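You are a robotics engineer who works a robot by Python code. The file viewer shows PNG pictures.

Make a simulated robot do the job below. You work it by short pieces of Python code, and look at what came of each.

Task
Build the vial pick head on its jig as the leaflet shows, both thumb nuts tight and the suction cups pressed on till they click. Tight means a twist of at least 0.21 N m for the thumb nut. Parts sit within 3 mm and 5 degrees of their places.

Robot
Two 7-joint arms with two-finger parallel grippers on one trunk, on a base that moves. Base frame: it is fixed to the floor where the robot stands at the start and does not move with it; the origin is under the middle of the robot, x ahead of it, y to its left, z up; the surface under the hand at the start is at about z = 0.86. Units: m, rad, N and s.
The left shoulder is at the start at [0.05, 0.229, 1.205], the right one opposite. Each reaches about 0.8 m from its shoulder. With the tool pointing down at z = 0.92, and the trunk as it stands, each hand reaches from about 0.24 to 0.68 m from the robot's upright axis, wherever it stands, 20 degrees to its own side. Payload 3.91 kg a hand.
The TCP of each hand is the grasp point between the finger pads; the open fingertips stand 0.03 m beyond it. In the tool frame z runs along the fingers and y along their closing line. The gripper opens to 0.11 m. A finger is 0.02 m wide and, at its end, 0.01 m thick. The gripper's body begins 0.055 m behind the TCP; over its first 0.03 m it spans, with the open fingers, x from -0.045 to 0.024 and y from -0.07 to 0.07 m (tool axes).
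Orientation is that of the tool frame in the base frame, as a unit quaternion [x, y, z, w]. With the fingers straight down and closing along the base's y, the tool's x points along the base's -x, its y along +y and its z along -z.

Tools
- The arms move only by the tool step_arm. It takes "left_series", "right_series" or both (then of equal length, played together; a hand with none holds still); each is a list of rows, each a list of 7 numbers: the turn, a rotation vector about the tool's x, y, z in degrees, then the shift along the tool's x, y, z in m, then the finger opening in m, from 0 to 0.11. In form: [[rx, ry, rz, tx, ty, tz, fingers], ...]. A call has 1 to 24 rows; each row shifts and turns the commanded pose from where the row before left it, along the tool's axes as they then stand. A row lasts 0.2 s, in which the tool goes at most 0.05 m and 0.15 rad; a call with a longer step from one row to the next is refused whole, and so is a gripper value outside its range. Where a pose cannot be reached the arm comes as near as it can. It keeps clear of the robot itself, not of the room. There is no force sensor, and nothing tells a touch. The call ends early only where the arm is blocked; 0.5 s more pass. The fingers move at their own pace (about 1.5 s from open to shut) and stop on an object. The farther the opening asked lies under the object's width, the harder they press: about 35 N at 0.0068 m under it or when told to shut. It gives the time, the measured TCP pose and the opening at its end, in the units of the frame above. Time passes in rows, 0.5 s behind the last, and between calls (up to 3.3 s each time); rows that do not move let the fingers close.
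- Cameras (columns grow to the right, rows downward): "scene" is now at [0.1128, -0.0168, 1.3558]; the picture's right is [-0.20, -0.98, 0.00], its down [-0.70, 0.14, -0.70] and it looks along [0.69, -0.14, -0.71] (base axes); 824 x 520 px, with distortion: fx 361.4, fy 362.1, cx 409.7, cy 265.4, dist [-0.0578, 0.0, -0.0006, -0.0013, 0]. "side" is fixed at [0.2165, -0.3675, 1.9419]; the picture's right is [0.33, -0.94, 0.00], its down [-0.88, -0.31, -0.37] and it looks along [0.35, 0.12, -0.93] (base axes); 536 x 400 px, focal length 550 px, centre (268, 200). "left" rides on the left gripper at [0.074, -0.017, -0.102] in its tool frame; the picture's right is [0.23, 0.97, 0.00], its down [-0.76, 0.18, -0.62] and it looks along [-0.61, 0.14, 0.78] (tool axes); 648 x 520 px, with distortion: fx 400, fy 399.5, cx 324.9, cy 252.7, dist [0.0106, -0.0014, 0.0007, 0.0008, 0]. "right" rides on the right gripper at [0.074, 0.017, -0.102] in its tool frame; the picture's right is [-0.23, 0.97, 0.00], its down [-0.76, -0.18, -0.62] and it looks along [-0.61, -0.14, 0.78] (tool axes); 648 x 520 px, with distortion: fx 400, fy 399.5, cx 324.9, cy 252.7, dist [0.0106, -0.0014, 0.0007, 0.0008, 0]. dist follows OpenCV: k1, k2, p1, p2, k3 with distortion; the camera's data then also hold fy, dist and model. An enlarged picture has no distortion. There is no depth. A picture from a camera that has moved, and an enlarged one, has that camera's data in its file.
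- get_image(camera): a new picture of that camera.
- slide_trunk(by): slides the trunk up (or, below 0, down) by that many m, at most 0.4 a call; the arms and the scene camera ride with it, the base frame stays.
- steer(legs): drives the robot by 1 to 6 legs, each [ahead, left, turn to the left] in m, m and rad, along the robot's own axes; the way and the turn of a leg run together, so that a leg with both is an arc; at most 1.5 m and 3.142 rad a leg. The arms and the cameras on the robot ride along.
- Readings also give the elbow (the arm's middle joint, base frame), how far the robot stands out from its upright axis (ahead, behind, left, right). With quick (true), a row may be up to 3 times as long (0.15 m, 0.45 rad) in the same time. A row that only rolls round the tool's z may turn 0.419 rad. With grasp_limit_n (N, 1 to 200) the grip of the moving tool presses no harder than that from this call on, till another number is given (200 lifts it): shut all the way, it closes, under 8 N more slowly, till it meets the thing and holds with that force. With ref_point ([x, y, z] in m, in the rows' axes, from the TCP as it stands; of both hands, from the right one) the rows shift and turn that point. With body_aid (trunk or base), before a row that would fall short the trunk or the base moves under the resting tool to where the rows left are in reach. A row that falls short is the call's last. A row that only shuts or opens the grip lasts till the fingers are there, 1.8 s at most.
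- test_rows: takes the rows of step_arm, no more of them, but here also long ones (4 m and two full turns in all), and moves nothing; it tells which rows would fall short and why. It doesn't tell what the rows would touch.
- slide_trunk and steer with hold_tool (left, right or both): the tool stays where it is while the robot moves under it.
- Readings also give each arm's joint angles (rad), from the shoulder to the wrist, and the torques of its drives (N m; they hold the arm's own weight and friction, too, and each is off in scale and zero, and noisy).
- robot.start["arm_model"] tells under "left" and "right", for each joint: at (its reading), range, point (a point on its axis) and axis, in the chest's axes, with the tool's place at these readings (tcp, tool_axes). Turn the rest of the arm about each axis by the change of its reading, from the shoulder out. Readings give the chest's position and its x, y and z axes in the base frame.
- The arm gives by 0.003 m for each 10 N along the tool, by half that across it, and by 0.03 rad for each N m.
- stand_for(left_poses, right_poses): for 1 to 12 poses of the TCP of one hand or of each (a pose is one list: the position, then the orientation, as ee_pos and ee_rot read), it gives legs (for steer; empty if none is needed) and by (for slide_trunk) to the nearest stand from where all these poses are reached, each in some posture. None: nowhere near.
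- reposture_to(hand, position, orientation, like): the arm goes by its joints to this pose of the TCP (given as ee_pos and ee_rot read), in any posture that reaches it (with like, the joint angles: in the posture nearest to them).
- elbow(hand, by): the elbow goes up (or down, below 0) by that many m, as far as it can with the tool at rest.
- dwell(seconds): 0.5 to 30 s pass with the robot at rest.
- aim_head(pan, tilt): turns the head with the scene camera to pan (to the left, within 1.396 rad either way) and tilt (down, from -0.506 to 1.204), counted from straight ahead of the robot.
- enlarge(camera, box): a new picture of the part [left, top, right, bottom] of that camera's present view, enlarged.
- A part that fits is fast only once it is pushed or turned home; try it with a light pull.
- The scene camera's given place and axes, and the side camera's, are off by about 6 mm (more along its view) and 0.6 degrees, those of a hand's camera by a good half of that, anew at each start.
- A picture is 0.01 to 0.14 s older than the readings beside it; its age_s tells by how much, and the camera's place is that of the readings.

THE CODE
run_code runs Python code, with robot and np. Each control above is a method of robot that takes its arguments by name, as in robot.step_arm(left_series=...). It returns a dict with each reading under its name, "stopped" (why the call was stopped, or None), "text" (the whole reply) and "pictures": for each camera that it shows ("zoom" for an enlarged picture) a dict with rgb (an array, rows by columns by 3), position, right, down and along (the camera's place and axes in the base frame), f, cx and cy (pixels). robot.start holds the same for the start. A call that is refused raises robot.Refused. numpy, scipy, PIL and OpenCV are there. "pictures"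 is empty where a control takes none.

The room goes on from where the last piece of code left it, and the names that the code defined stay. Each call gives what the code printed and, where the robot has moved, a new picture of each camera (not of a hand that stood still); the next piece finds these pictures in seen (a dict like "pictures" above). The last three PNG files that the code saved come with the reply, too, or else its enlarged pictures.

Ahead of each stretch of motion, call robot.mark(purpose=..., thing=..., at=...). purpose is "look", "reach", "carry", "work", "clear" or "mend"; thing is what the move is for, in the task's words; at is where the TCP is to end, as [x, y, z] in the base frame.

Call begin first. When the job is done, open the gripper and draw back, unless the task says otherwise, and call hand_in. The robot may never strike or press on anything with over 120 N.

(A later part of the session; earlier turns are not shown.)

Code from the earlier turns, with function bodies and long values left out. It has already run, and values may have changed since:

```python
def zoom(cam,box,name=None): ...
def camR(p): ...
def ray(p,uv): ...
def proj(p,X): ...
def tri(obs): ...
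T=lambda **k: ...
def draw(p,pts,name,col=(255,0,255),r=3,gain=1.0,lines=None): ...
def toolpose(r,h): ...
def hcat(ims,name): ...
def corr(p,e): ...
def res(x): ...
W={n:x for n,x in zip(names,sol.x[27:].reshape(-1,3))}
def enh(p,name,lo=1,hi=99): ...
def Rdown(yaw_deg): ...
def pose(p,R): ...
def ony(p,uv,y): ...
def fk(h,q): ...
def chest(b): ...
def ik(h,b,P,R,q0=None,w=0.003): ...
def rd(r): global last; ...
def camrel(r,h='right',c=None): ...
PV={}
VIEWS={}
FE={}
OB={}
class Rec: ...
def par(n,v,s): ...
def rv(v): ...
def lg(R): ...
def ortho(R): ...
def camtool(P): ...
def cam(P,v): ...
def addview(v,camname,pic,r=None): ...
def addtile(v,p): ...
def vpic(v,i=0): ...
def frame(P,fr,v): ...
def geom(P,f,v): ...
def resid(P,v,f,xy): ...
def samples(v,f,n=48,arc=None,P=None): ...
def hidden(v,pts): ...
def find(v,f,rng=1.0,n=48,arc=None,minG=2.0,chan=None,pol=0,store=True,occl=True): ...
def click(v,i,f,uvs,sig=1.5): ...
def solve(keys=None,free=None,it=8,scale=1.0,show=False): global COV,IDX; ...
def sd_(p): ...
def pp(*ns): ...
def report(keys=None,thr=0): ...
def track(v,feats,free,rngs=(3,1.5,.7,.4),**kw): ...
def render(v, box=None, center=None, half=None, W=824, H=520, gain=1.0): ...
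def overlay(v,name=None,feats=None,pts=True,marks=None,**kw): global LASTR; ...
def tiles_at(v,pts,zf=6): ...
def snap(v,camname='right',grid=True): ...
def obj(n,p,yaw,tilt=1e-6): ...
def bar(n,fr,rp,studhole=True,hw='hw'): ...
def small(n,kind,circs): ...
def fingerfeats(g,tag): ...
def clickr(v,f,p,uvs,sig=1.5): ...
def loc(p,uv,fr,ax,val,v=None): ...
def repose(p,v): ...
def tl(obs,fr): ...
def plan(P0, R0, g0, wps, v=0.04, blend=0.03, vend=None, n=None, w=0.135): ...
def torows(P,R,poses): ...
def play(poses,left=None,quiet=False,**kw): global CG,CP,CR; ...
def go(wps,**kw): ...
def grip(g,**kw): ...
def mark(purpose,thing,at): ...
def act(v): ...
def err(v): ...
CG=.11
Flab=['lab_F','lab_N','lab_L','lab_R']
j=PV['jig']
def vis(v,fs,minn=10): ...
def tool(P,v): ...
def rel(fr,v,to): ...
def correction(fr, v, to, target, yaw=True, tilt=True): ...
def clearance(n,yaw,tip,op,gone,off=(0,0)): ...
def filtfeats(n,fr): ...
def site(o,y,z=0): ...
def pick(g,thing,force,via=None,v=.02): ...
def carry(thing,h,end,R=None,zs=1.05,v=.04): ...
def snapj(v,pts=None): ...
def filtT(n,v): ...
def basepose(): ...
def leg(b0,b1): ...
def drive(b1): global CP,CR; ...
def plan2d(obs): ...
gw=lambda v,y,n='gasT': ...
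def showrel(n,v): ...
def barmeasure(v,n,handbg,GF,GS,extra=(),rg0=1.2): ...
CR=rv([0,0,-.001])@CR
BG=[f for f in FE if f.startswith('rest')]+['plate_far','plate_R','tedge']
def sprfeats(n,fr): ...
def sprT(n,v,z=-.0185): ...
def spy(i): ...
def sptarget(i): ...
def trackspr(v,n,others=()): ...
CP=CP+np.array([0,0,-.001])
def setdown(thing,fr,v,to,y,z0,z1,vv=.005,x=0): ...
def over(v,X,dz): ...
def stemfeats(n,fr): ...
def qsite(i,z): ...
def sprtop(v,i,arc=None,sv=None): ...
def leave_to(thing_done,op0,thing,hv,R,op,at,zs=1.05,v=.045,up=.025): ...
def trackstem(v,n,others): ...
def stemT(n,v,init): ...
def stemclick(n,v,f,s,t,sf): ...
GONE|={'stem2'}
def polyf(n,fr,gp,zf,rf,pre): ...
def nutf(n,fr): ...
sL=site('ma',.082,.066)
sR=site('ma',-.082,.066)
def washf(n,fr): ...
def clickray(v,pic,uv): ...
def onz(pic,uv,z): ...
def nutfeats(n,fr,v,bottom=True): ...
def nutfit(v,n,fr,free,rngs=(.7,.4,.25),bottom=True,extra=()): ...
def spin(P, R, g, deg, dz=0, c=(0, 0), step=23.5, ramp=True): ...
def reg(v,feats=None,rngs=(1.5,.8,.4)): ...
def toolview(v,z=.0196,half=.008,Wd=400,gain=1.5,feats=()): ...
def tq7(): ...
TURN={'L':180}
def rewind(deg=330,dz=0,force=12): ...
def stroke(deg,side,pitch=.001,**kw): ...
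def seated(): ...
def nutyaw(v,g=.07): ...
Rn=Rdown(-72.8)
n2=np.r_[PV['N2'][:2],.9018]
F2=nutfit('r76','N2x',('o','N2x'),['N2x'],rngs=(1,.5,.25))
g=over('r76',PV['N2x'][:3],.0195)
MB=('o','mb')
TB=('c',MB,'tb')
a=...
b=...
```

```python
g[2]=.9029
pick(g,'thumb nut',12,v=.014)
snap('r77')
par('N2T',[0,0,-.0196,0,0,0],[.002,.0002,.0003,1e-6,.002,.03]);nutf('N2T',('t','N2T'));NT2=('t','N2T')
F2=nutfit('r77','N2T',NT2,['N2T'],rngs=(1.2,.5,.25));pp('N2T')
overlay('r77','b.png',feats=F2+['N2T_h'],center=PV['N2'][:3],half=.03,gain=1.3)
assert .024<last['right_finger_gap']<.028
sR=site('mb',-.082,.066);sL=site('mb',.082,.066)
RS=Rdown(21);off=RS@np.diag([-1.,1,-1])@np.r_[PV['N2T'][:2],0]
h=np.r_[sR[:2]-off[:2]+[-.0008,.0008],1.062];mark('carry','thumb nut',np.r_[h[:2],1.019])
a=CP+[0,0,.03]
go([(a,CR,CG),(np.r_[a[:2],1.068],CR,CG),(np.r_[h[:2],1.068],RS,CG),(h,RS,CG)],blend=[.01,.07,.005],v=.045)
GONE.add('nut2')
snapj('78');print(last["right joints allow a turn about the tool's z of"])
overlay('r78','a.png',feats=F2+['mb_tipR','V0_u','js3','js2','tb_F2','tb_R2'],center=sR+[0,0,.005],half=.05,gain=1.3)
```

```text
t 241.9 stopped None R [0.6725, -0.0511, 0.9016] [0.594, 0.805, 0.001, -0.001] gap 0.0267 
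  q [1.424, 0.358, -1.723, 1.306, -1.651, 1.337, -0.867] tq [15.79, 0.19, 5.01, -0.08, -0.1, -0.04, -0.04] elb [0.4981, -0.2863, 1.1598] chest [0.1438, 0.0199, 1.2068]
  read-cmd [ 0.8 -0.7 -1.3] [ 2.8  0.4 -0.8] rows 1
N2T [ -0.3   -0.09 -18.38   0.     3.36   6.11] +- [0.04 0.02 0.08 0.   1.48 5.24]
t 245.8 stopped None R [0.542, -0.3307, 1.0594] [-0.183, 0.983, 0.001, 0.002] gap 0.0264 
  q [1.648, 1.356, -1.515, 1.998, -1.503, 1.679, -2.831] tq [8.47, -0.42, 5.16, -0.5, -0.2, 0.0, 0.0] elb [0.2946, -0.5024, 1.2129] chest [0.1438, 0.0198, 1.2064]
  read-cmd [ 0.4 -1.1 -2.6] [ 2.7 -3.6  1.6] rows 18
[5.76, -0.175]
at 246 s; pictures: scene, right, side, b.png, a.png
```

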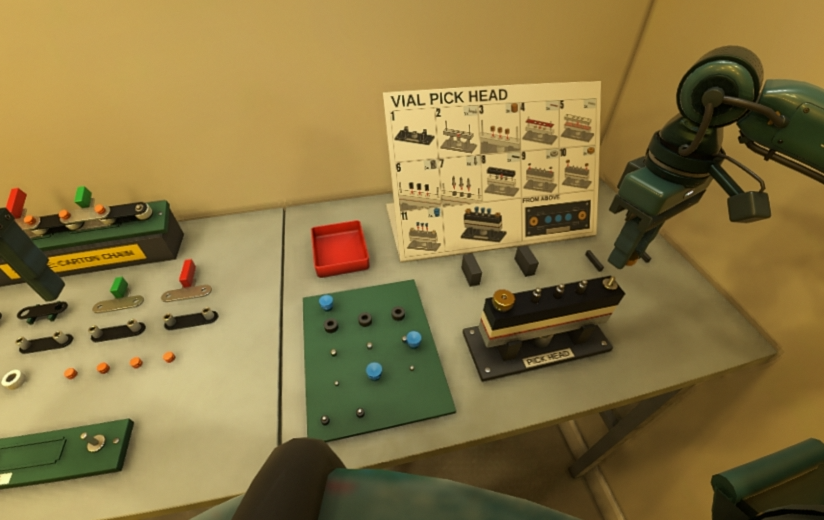

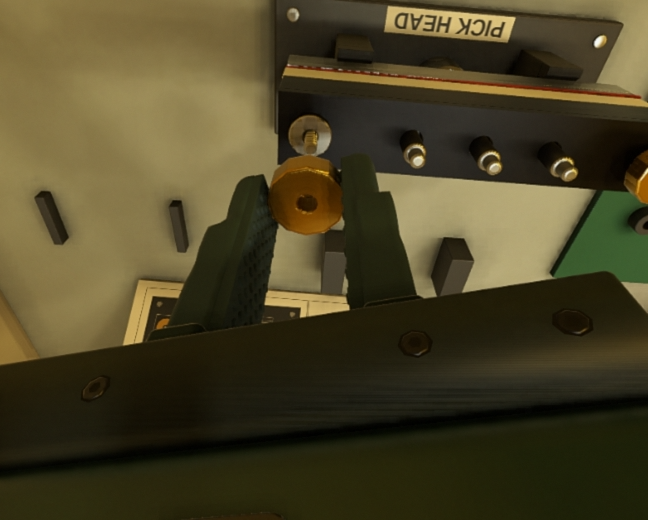

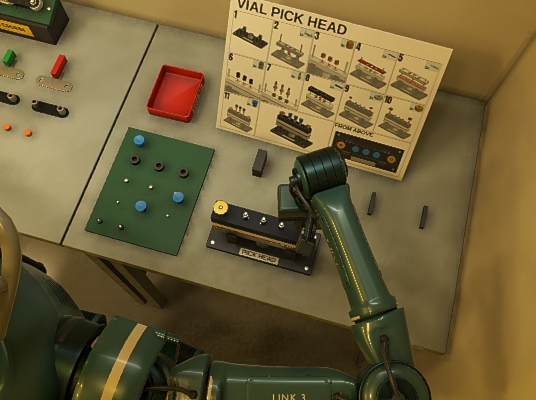

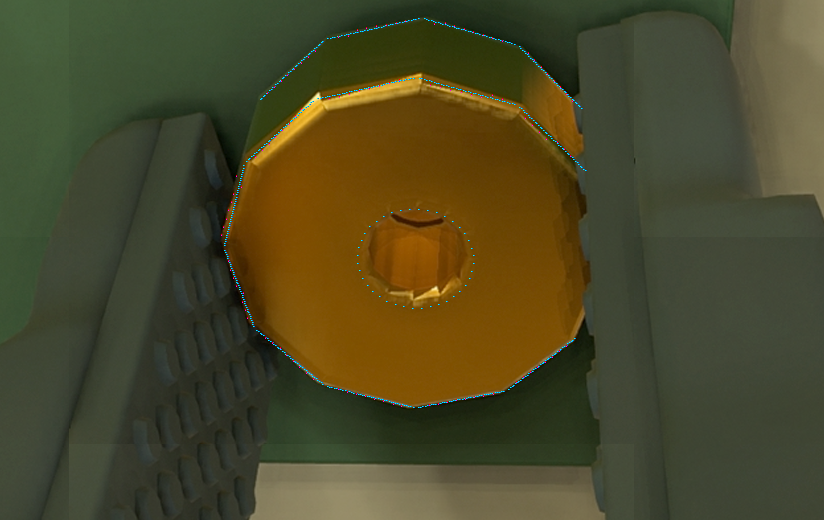

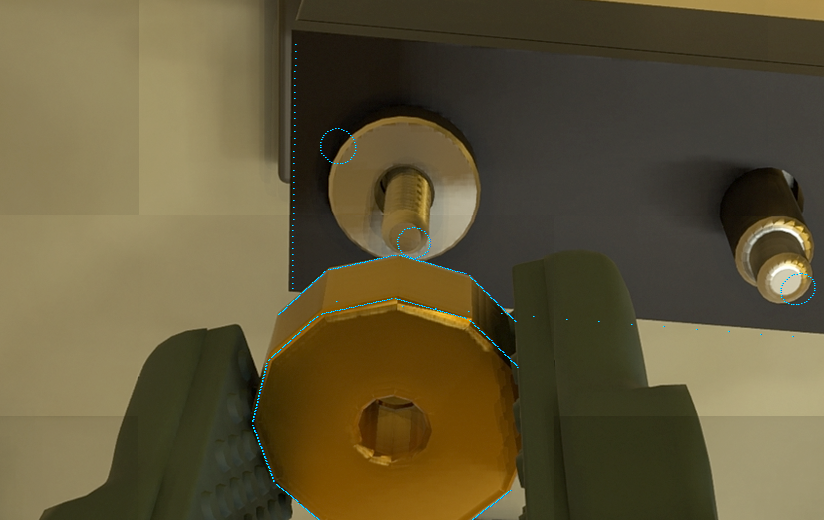

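```python
RR=['js3','js1','tb_F2','tb_R2','mb_tipR','V0_u','V1_u']+Flab
track('r78',['js3','js1','tb_F2','tb_R2']+Flab,['v:r78'],rngs=(2,1,.5))
reg('r78',RR,rngs=(.8,.4,.3))
F2=nutfit('r78','N2T',NT2,['N2T'],rngs=(.6,.4,.25));pp('N2T')
print(rel(NT2,'r78',MB))
allF2=[f for f in FE if f.startswith('N2T_c') or f.startswith('N2T_b')]
a=overlay('r78',None,feats=F2+['mb_tipR','N2T_h','tb_F2','tb_R2'],center=sR+[0,0,.015],half=.024,gain=1.3,W=600,H=700,pts=False)
b=overlay('s78',None,feats=allF2+['mb_tipR'],center=sR+[0,0,.02],half=.035,gain=1.3,W=600,H=700);hcat([a,b],'a.png')
```

```text
r78 actual-cmd mm [ 0.15 -1.08 -2.63] mrad [ 1.33 -5.12  0.7 ]
r78/js1 n48 1.9 in60%; r78/V0_u n43 2.0 in51%; r78/V1_u n30 2.5 in46%; 
N2T [  0.02  -0.31 -19.03   0.     7.86  17.71] +- [0.04 0.02 0.08 0.   1.52 5.53]
(array([-0.0002, -0.0823,  0.1117]), array([-0.001 ,  0.0025,  0.33  ]))
at 246 s; pictures: a.png
```

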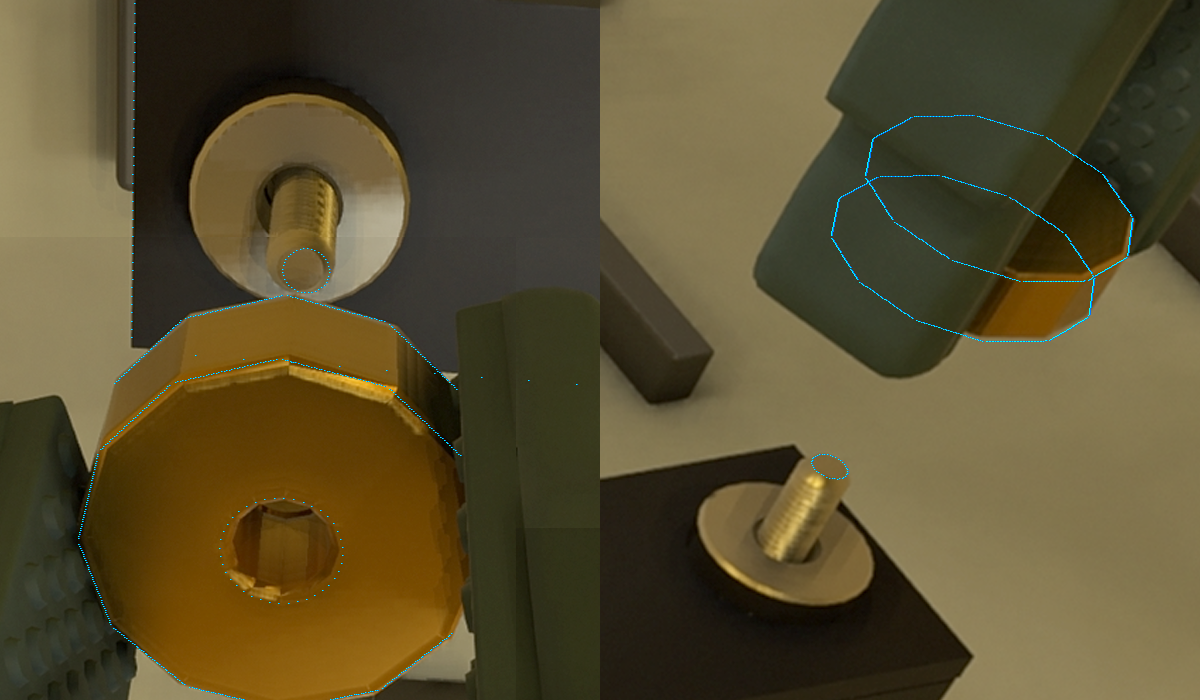

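```python
PV['N2T'][1]=-.0001;PV['N2T'][3:5]=0
P1,R1=correction(NT2,'r78',MB,[0,-.082,.0818],yaw=False,tilt=False);P1=P1+np.array([.3,.4,.3])*(tool(PV,'r78')[0]-CP);print(P1-CP)
mark('carry','thumb nut',P1-[0,0,.011]);go([(P1,R1,CG)],v=.012)
snapj('79')
RR=['js3','js1','tb_F2','tb_R2','V0_u']+Flab
track('r79',['js3','js1','tb_F2','tb_R2']+Flab,['v:r79'],rngs=(2,1,.5));reg('r79',RR,rngs=(.6,.3))
print(rel(NT2,'r79',MB))
a=overlay('r79',None,feats=F2+['mb_tipR','N2T_h','tb_F2','tb_R2','V0_u'],center=sR+[0,.012,.005],half=.045,gain=1.3,W=700,H=600,pts=False)
b=overlay('s79',None,feats=allF2+['mb_tipR'],center=sR+[0,0,.005],half=.03,gain=1.3,W=500,H=600);hcat([a,b],'a.png')
```

```text
[ 0.0003 -0.0003 -0.0307]
t 247.2 stopped None R [0.5427, -0.3303, 1.027] [-0.182, 0.983, 0.0, 0.002] gap 0.0264 
  q [1.581, 1.365, -1.546, 2.011, -1.555, 1.6, -2.827] tq [8.78, -0.19, 5.66, -0.6, -0.04, 0.09, 0.01] elb [0.2965, -0.5031, 1.2056] chest [0.1438, 0.0199, 1.2064]
  read-cmd [ 0.8 -0.4 -4.3] [ 0.7 -3.9 -0.4] rows 5
r79 actual-cmd mm [-0.31 -0.37 -3.69] mrad [ 2.55 -4.33 -0.13]
r79/js3 n48 2.3 in37%; r79/js1 n46 1.6 in67%; r79/V0_u n40 3.0 in35%; 
(array([-0.0004, -0.0817,  0.08  ]), array([ 0.0015, -0.0048,  0.3292]))
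at 247 s; pictures: scene, right, side, a.png
```

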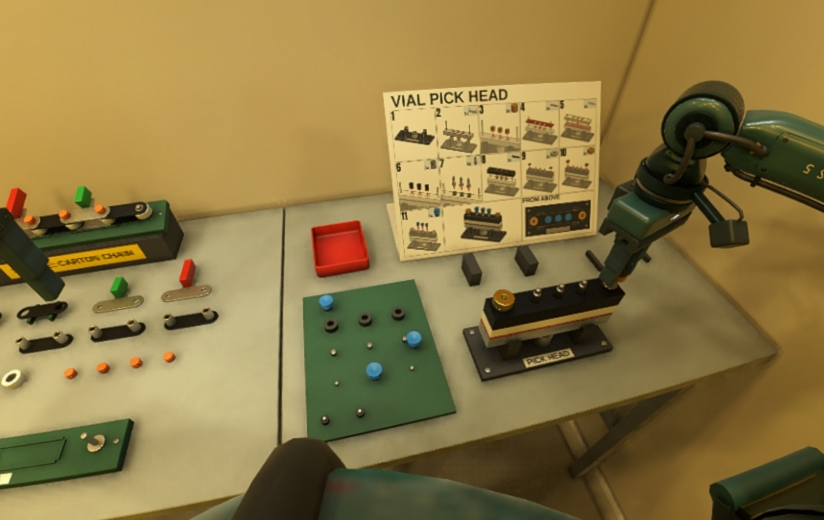

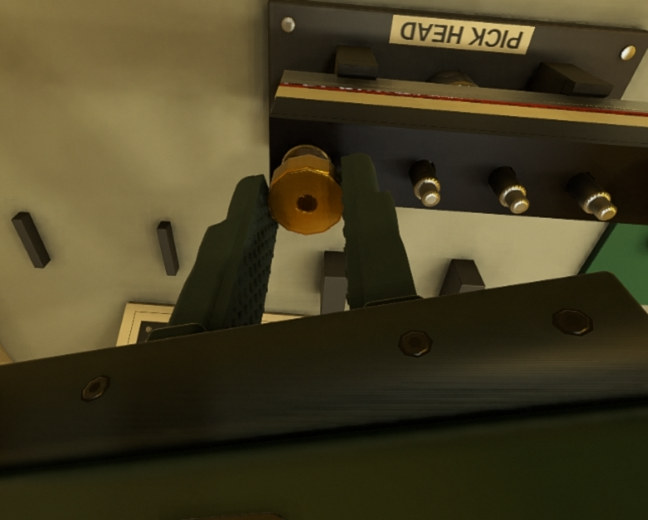

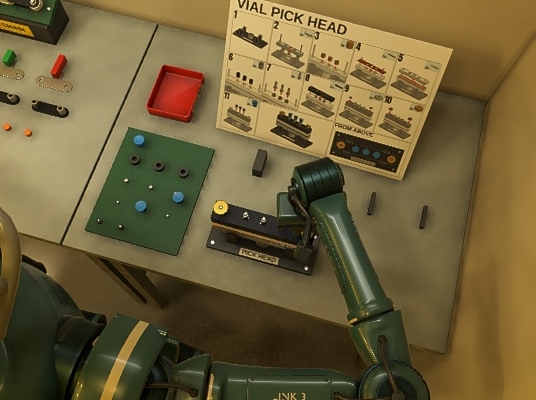

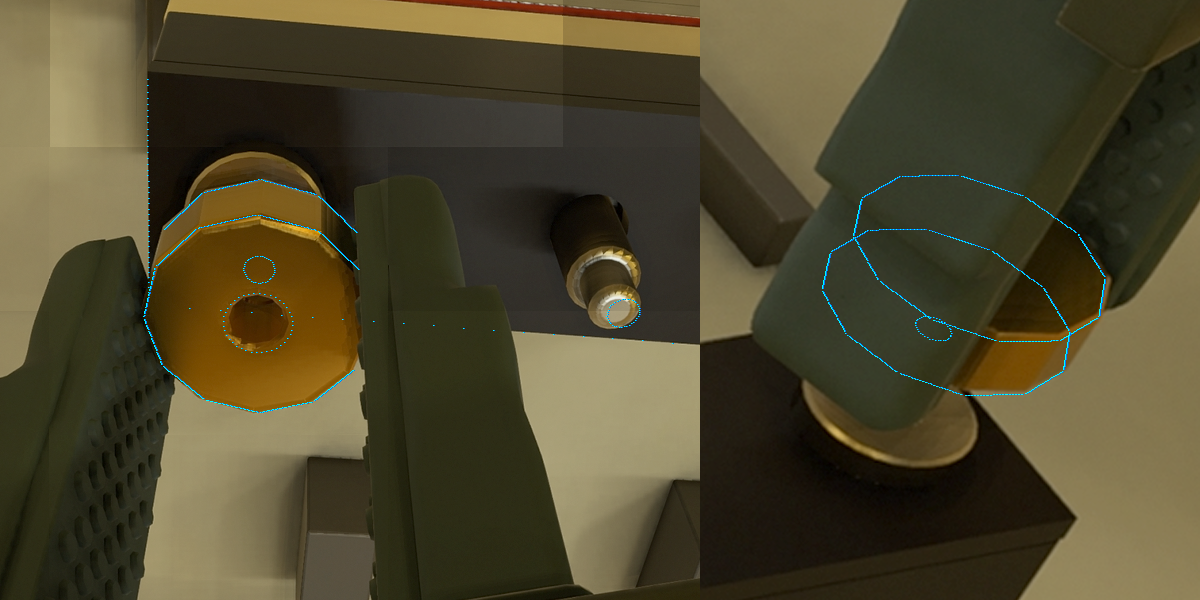

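```python
P=CP+[.0001,-.0002,-.012];mark('carry','thumb nut',P)
go([(P,CR,CG)],v=.004,vend=1.5)
snapj('80')
track('r80',['js3','js1','tb_F2','tb_R2']+Flab,['v:r80'],rngs=(2,1,.5));err('r80')
print(rel(NT2,'r80',MB))
hcat([toolview('r65'),toolview('r80'),toolview('r80',half=.02,feats=F2+['mb_tipR'])],'a.png')
```

```text
t 248.5 stopped None R [0.5426, -0.3297, 1.0169] [-0.182, 0.983, -0.001, 0.003] gap 0.0264 
  q [1.559, 1.365, -1.557, 2.007, -1.574, 1.571, -2.831] tq [5.99, 0.94, 4.1, 0.5, 0.31, 0.18, 0.02] elb [0.2965, -0.5035, 1.2037] chest [0.1438, 0.02, 1.2065]
  read-cmd [ 0.6  0.4 -2.4] [-0.9 -6.3 -0.4] rows 5
r80 actual-cmd mm [ 0.81 -0.99 -2.39] mrad [ 3.5  -4.54 -0.24]
(array([ 0.0008, -0.0825,  0.0693]), array([ 0.0024, -0.0052,  0.3291]))
at 249 s; pictures: scene, right, side, a.png
```

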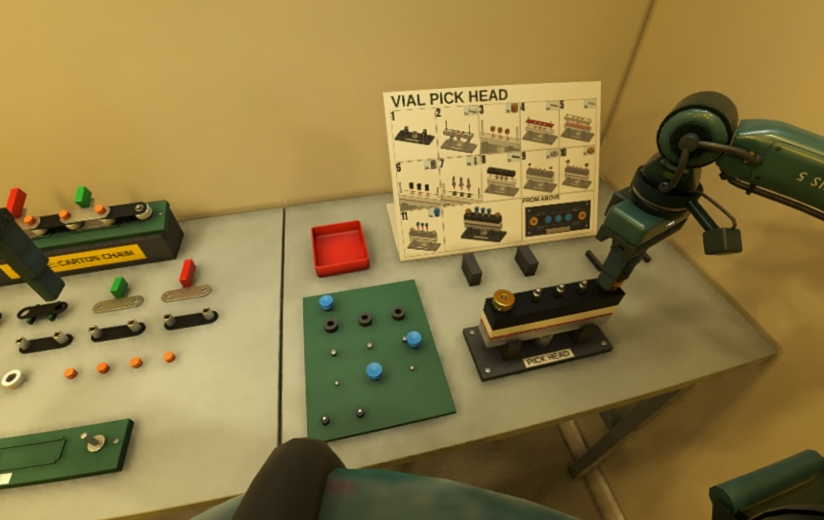

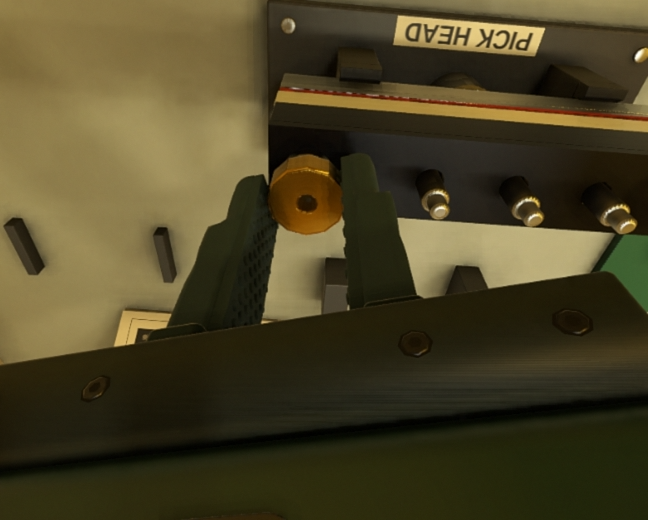

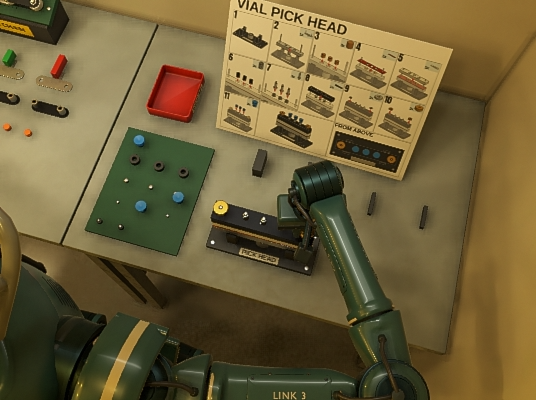

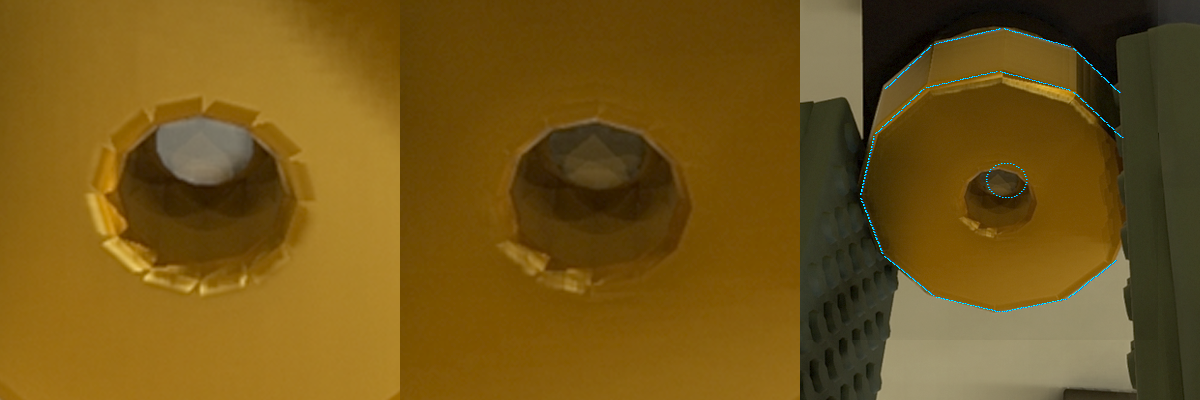

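```python
TURN['R']=0
mark('work','thumb nut',CP+[0,0,.0005])
play(spin(CP,CR,CG,328,.0005,(0,0)));TURN['R']+=328;seated()
snap('r81');print(last["right joints allow a turn about the tool's z of"])
hcat([toolview('r80'),toolview('r81'),toolview('r81',half=.02)],'a.png')
```

```text
t 252.0 stopped None R [0.5422, -0.3307, 1.0163] [-0.445, 0.896, 0.0, 0.0] gap 0.0264 
  q [1.595, 1.363, -1.6, 2.007, -1.569, 1.564, 2.899] tq [7.24, 0.62, 5.18, 0.28, 0.28, 0.23, 0.0] elb [0.2968, -0.5044, 1.2068] chest [0.144, 0.0198, 1.2068]
  read-cmd [ 0.2 -0.6 -3.5] [ 0.   0.  -3.1] rows 15
   turn {'L': 1535, 'R': 328} tq7 0.0 lag mrad -3.1 gap 0.0264
[0.0, -5.76]
at 252 s; pictures: scene, right, side, a.png
```

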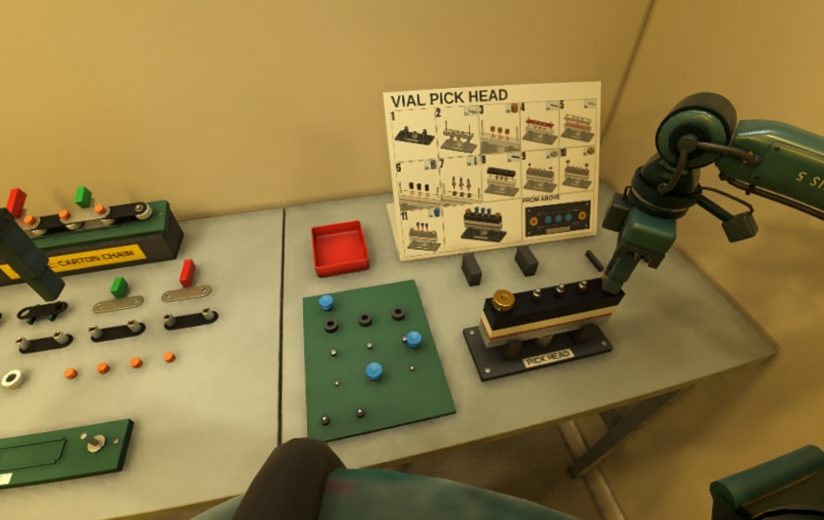

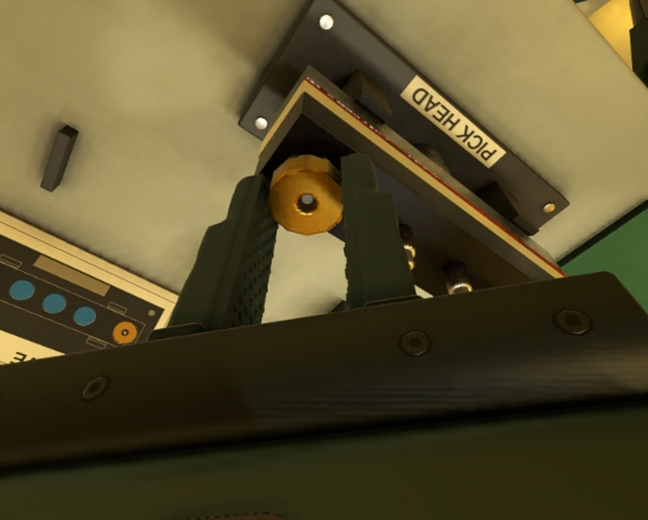

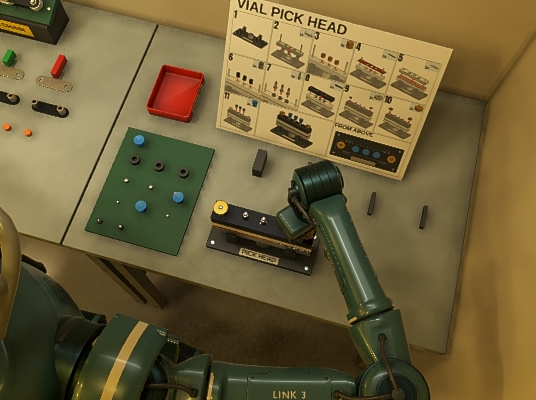

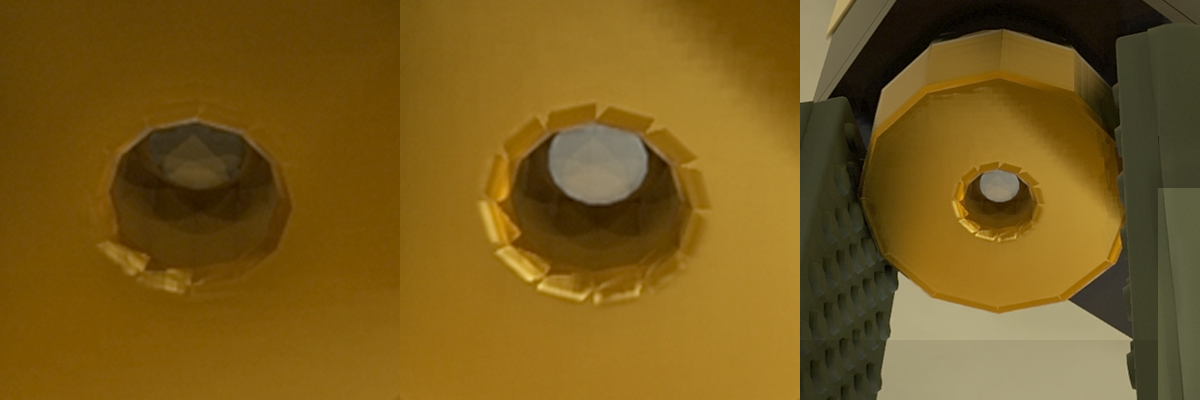

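```python
rewind(330,.001);snap('r82')
stroke(330,'R');assert not seated()
rewind(330,.0003)
stroke(330,'R');assert not seated()
snap('r83')
hcat([toolview('r82'),toolview('r71'),toolview('r83')],'a.png');hcat([toolview('r82',half=.02),toolview('r83',half=.02)],'b.png')
```

```text
t 256.8 stopped None R [0.5431, -0.3302, 1.0175] [-0.197, 0.98, 0.002, 0.001] gap 0.0264 
  q [1.564, 1.363, -1.562, 2.004, -1.569, 1.571, -2.866] tq [7.96, 0.5, 5.24, -0.48, 0.07, -0.02, -0.07] elb [0.2963, -0.5057, 1.2102] chest [0.1438, 0.0199, 1.2069]
  read-cmd [ 1.1 -0.1 -3.3] [ 4.3 -1.2 -4.7] rows 17
t 260.2 stopped None R [0.5428, -0.3296, 1.0154] [-0.445, 0.896, 0.0, -0.001] gap 0.0264 
  q [1.611, 1.36, -1.613, 2.005, -1.566, 1.567, 2.897] tq [7.74, -0.6, 5.59, -0.4, -0.13, 0.05, 0.03] elb [0.2985, -0.5018, 1.2083] chest [0.1453, 0.0202, 1.2057]
  read-cmd [ 0.8  0.5 -4.5] [-0.9  1.8 -3.1] rows 15
   turn {'L': 1535, 'R': 658} tq7 0.03 lag mrad -3.1 gap 0.0264
t 264.9 stopped None R [0.5424, -0.3297, 1.0149] [-0.197, 0.98, -0.001, 0.0] gap 0.0264 
  q [1.592, 1.361, -1.597, 2.007, -1.573, 1.566, -2.859] tq [7.68, -0.99, 5.43, 0.01, 0.3, -0.26, -0.07] elb [0.2953, -0.5032, 1.2068] chest [0.1445, 0.0215, 1.208]
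  read-cmd [ 0.4  0.4 -5.3] [-2.  -0.4 -4.7] rows 17
t 268.3 stopped None R [0.5429, -0.3307, 1.0158] [-0.443, 0.896, -0.001, 0.0] gap 0.0263 
  q [1.553, 1.363, -1.562, 2.007, -1.578, 1.564, 2.899] tq [7.53, 0.61, 5.24, 0.05, -0.12, 0.04, 0.01] elb [0.2949, -0.5023, 1.2056] chest [0.1445, 0.0205, 1.2085]
  read-cmd [ 0.9 -0.6 -3.5] [-1.8 -0.9 -6.7] rows 15
   turn {'L': 1535, 'R': 988} tq7 0.01 lag mrad -6.7 gap 0.0263
at 268 s; pictures: scene, side, a.png, b.png
```

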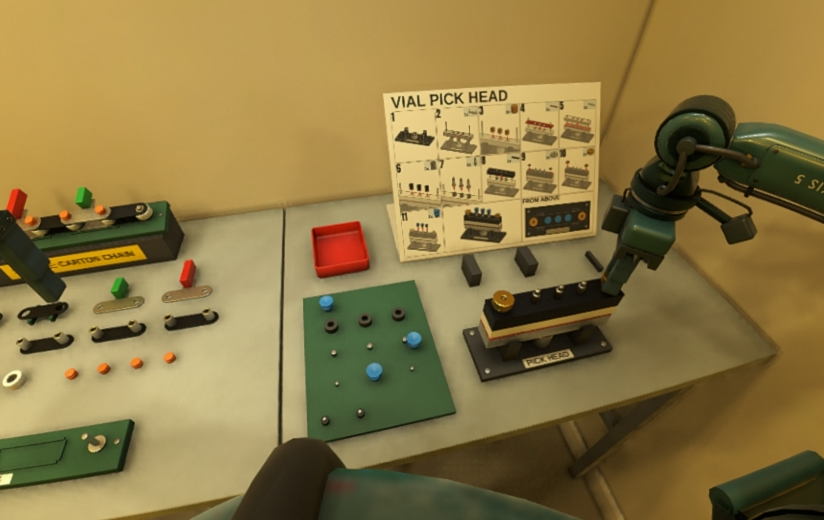

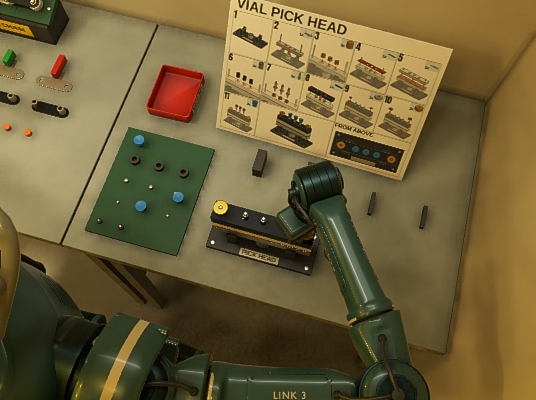

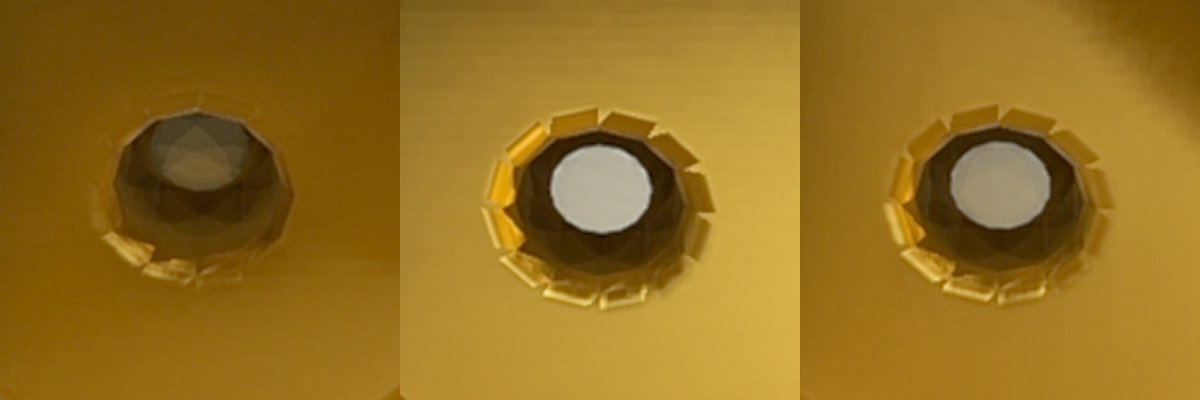

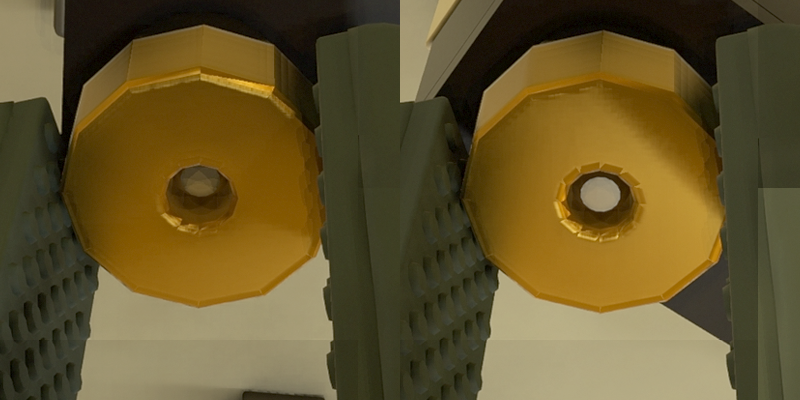

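```python
rewind(330,.0004)
stroke(330,'R');assert not seated()
rewind(330,.0003,force=30)
for d in(135,22,15,12,10,8,8,8):
    stroke(d,'R',quiet=True);seated()
    if tq7()>.24:break
snap('r84');F_=nutyaw('r84',.03)
hcat([toolview('r75',half=.02),toolview('r84',half=.02,feats=F_),toolview('r84')],'a.png')
```

```text
t 273.0 stopped None R [0.5433, -0.3305, 1.016] [-0.197, 0.98, 0.002, 0.0] gap 0.0268 
  q [1.545, 1.361, -1.546, 2.004, -1.574, 1.571, -2.864] tq [7.9, 0.81, 4.89, -0.2, 0.03, -0.11, 0.02] elb [0.2965, -0.5034, 1.2075] chest [0.1461, 0.0204, 1.2068]
  read-cmd [ 1.3 -0.4 -3.7] [ 3.9  0.8 -4.7] rows 17
t 276.6 stopped None R [0.5432, -0.3303, 1.0142] [-0.443, 0.896, 0.0, 0.001] gap 0.0268 
  q [1.522, 1.361, -1.531, 2.005, -1.583, 1.567, 2.901] tq [6.75, 0.77, 4.46, -0.31, -0.06, -0.07, 0.0] elb [0.2954, -0.5013, 1.2073] chest [0.1447, 0.0209, 1.2093]
  read-cmd [ 1.2 -0.2 -4.6] [ 0.9 -1.8 -6.7] rows 15
   turn {'L': 1535, 'R': 1318} tq7 0.0 lag mrad -6.7 gap 0.0268
t 281.1 stopped None R [0.543, -0.3306, 1.0139] [-0.199, 0.98, 0.001, 0.003] gap 0.0263 
  q [1.532, 1.367, -1.543, 2.007, -1.581, 1.56, -2.869] tq [8.33, 0.83, 5.15, -0.26, -0.02, -0.06, -0.07] elb [0.2957, -0.5012, 1.2052] chest [0.1448, 0.0208, 1.209]
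  read-cmd [ 1.  -0.5 -5.2] [ 3.2 -5.5 -0.8] rows 17
   turn {'L': 1535, 'R': 1453} tq7 0.2 lag mrad -3.1 gap 0.0259
   turn {'L': 1535, 'R': 1475} tq7 0.3 lag mrad 7.2 gap 0.0262
r84 in tool [  0.8  -0.2 -19. ] lag deg 3.9 world yaw -129.6
at 284 s; pictures: scene, right, side, a.png
```

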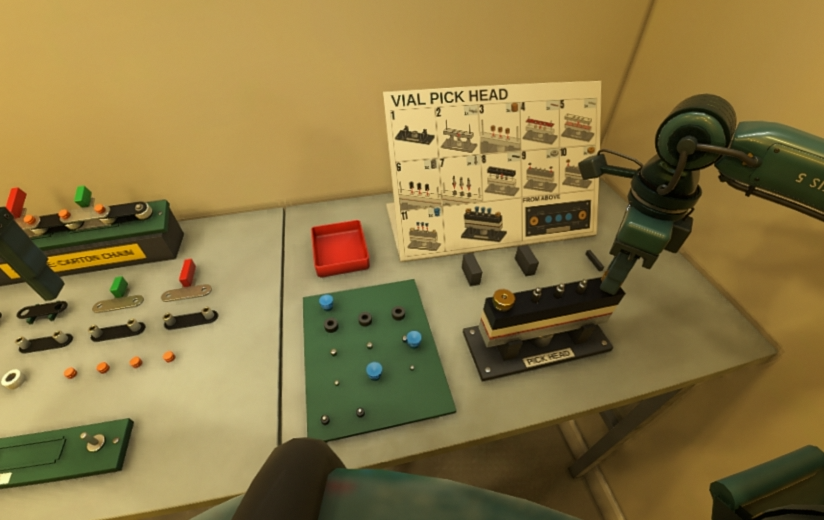

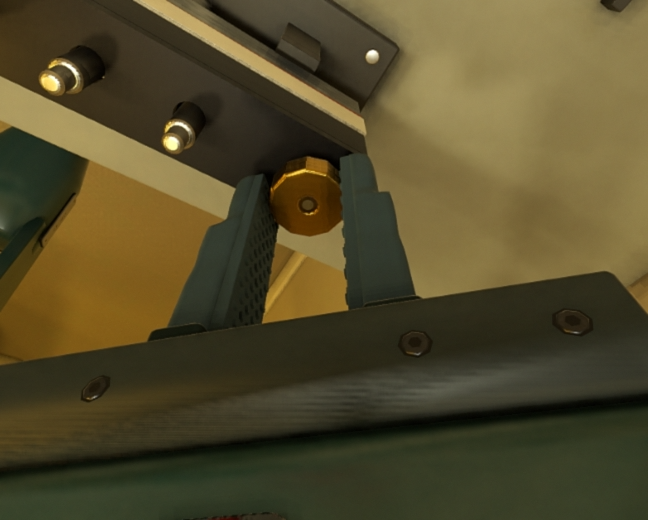

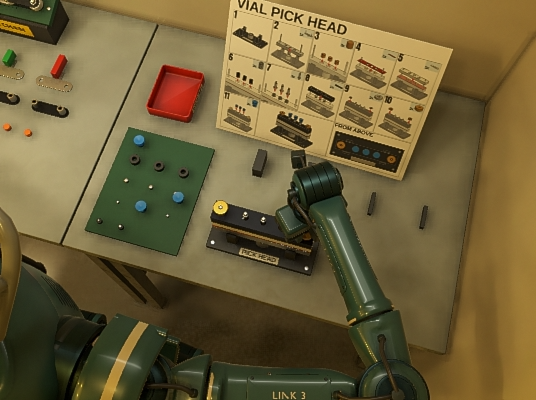

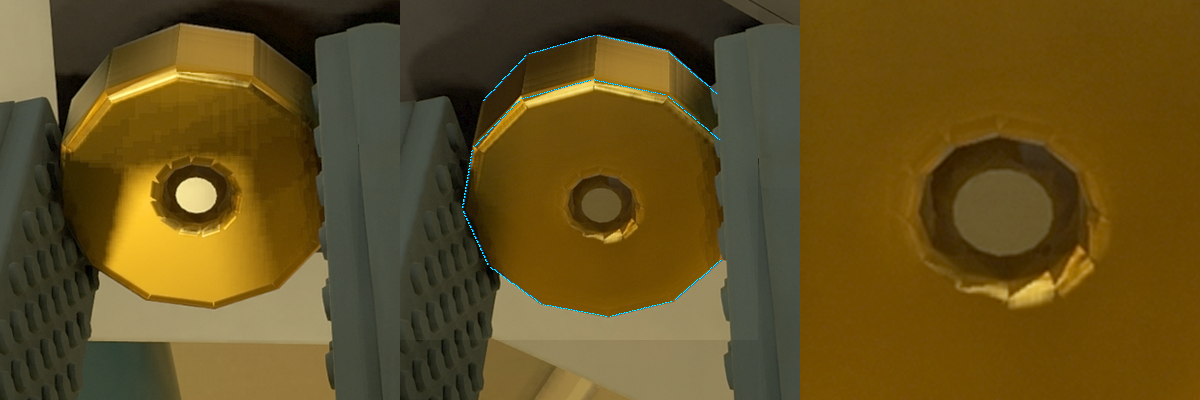

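```python
stroke(5,'R',quiet=True);seated()
snapj('85');F_=nutyaw('r85',.09)
# cups: shape from earlier pictures
ims=[]
for v,n in(('r54','cup1'),('r59','cup2'),('r76','cup2')):
    ims.append(overlay(v,None,feats=[n],center=[*PV[n],.880],half=.02,W=400,H=400,gain=1.3,pts=False))
hcat(ims,'a.png')
tiles_at('s85',[W['cup2'],W['cup3'],W['cup1']])
hcat([overlay('s85',None,feats=[n],center=[*PV[n],.880],half=.02,W=400,H=400,gain=1.3,pts=False) for n in('cup1','cup2','cup3')],'b.png')
zoom('scene',[424,204,446,224],'c.png')
```

```text
turn {'L': 1535, 'R': 1480} tq7 0.38 lag mrad 10.1 gap 0.0262
r85 in tool [  0.9  -0.2 -18.9] lag deg 5.1 world yaw -133.4
at 284 s; pictures: scene, right, side, a.png, b.png, c.png
```

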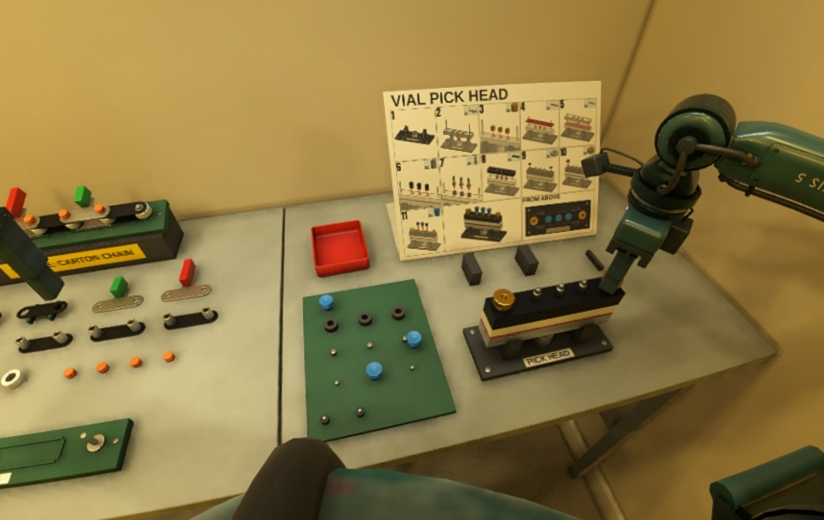

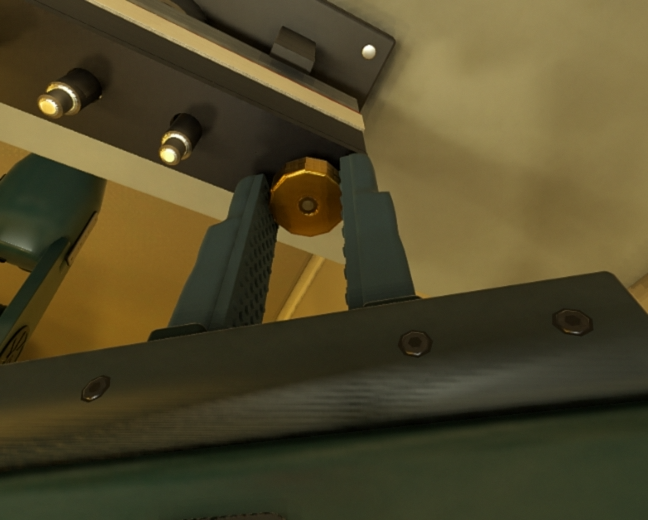

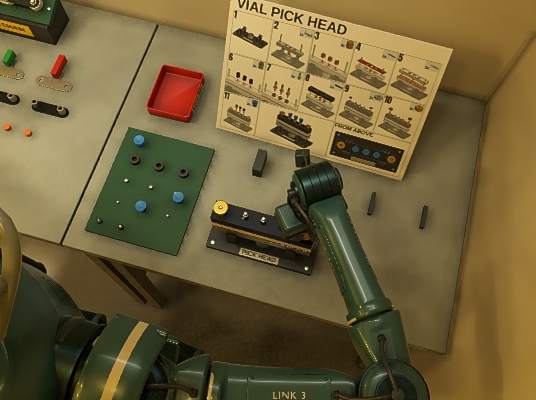

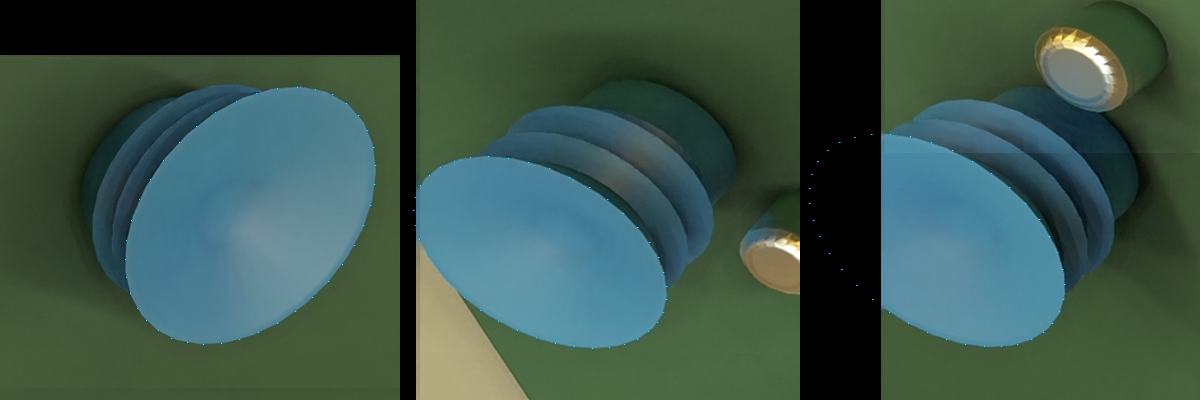

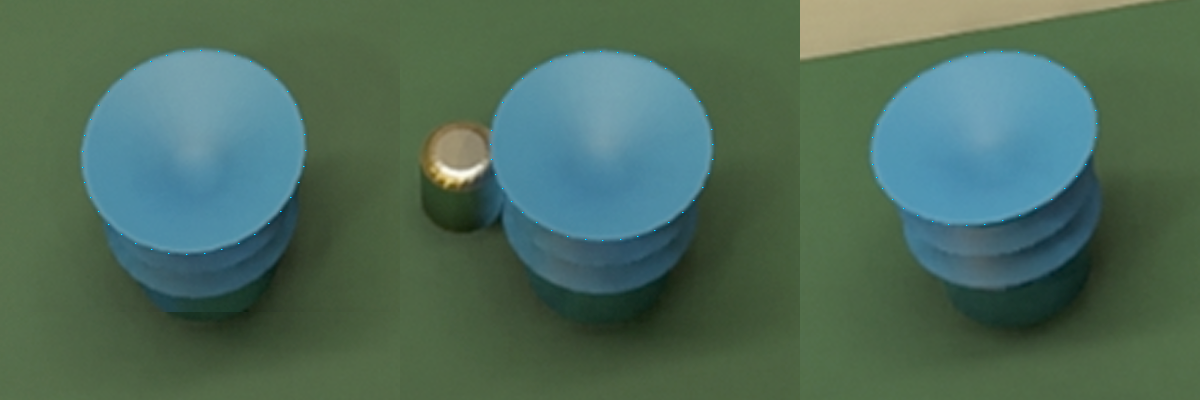

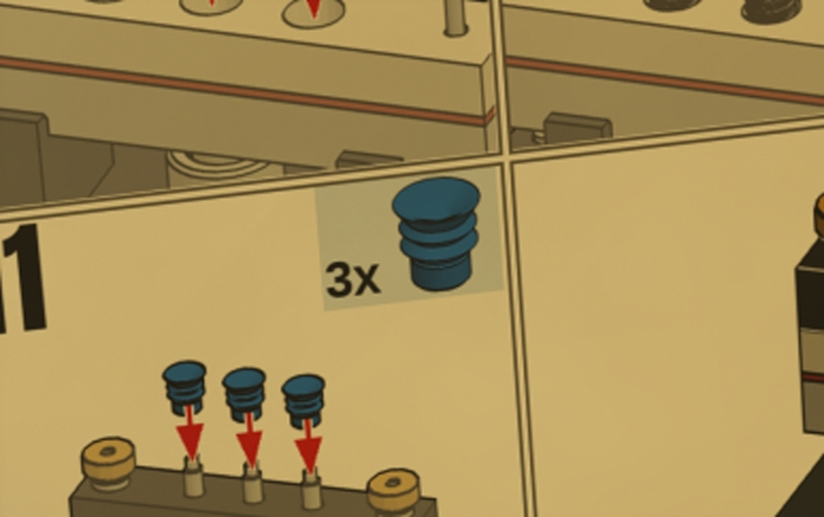

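```python
par('gcup',[.0110,-.0075,.0097,-.0120,.0097,-.0220,.0072],[.0001,.002,.001,.002,.001,.001,.001])
def cupf(n,fr):
    FE[n+'_r']=('circle',fr,lambda P:(0,0,0,P['gcup'][0]))
    for k,s in enumerate('abc'):FE[n+'_'+s]=('circle',fr,lambda P,k=k:(0,0,P['gcup'][1+2*k],P['gcup'][2+2*k]))
    return {n+'_r':{},n+'_a':dict(arc=(-45,45)),n+'_b':dict(arc=(-70,70)),n+'_c':dict(arc=(-65,65))}
CF={}
for i in(1,2,3):
    par('C%d'%i,[*PV['cup%d'%i],PV['cup'][0],0,0,0],[.001,.001,.0005,1e-6,1e-6,1e-6]);CF[i]=cupf('C%d'%i,('o','C%d'%i))
ims=[overlay(v,None,feats=list(CF[i]),center=PV['C%d'%i][:3]-[0,0,.01],half=.02,W=400,H=400,gain=1.3,pts=False) for v,i in(('r59',2),('r76',2),('s85',3))];hcat(ims,'a.png')
for n in('cup1','cup2','cup3'):print(n,[(y,round(float(clearance(n,y,.005,.031,GONE)[0]*1000),1)) for y in range(-30,-181,-15)])
```

```text
cup1 [(-30, 24.3), (-45, 29.2), (-60, 30.8), (-75, 25.1), (-90, 22.1), (-105, 23.0), (-120, 23.8), (-135, 22.0), (-150, 23.0), (-165, 23.8), (-180, 24.6)]
cup2 [(-30, -4.2), (-45, -4.2), (-60, -4.2), (-75, -2.8), (-90, 1.0), (-105, 5.5), (-120, 9.6), (-135, 11.2), (-150, 7.0), (-165, 2.5), (-180, -1.8)]
cup3 [(-30, 10.3), (-45, 3.8), (-60, 0.6), (-75, 2.2), (-90, 2.1), (-105, 0.6), (-120, 4.4), (-135, 11.0), (-150, 16.2), (-165, 20.6), (-180, 20.1)]
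at 284 s; pictures: a.png
```

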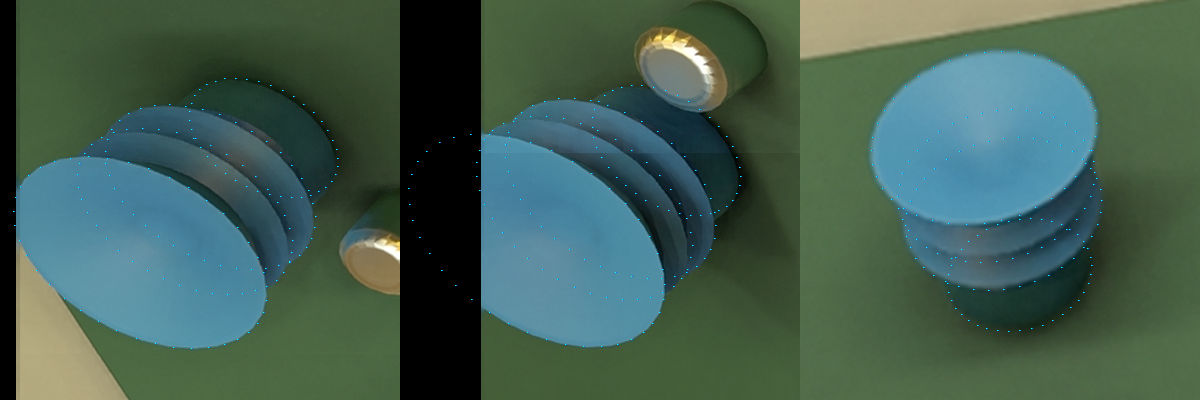

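```python
for rg in(.7,.4):
    ks=[]
    for v,i in(('r59',2),('r76',2),('r54',1),('r59',1),('r55',1),('r49',1)):
        for f,k in CF[i].items():
            if find(v,f,rg,**k):ks.append((v,f))
    solve([k for k in ks if k[0] in('r59','r76','r54')],['gcup'],scale=4*rg)
pp('gcup')
Rc=Rdown(-128);c2=np.r_[PV['C2'][:2],.8899+.0140]
leave_to('thumb nut',.036,'suction cup',np.r_[c2[:2],.934],Rc,.031,c2,zs=1.052,up=.022)
snap('r86')
track('r86',{**CF[2],'C1_r':{},'C3_r':{}},['v:r86'],rngs=(2,1,.4));err('r86');report([k for k in OB if k[0]=='r86'])
overlay('r86','a.png',center=PV['C2'][:3]-[0,0,.005],half=.04,gain=1.3)
snap('s86','scene');VIEWS['s86']['toolview']='r86'
tiles_at('s86',[j[:3]+[-.03,.085,-.02],j[:3]+[-.03,-.06,-.02],site('ma',.07,.05),site('ma',-.07,.05),site('ma',0,.05)])
track('s86',['js0','js1','js3']+Flab,['v:s86'],rngs=(2,1,.5))
overlay('s86','b.png',feats=['mb_tipL','mb_tipR','tb_F2','tb_R2','V0_u','V1_u','V2_u'],center=site('ma',0,.04),half=.12,gain=1.4,W=1200,H=700)
```

```text
gcup [ 10.99  -6.54   9.75 -11.53   9.78 -21.19   7.39] +- [0.01 0.07 0.04 0.06 0.03 0.07 0.04]
t 287.2 stopped None R [0.5613, -0.0534, 0.9289] [0.9, 0.436, 0.001, 0.0] gap 0.0307 
  q [1.447, 0.539, -1.705, 1.852, -1.731, 1.412, 0.463] tq [13.18, 1.05, 5.41, 0.63, -0.18, -0.05, 0.01] elb [0.4804, -0.339, 1.1686] chest [0.1446, 0.0206, 1.206]
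  read-cmd [ 1.5  1.  -5.1] [ 0.9 -1.8 -5.3] rows 11
r86 actual-cmd mm [ 0.74  0.67 -5.17] mrad [ 1.27 -2.08 -3.12]
r86/C2_r n48 0.3 in100%; r86/C2_a n11 0.2 in100%; r86/C2_b n18 0.1 in100%; r86/C2_c n17 0.2 in94%; r86/C1_r n48 0.2 in100%;
at 287 s; pictures: scene, right, side, a.png, b.png
```

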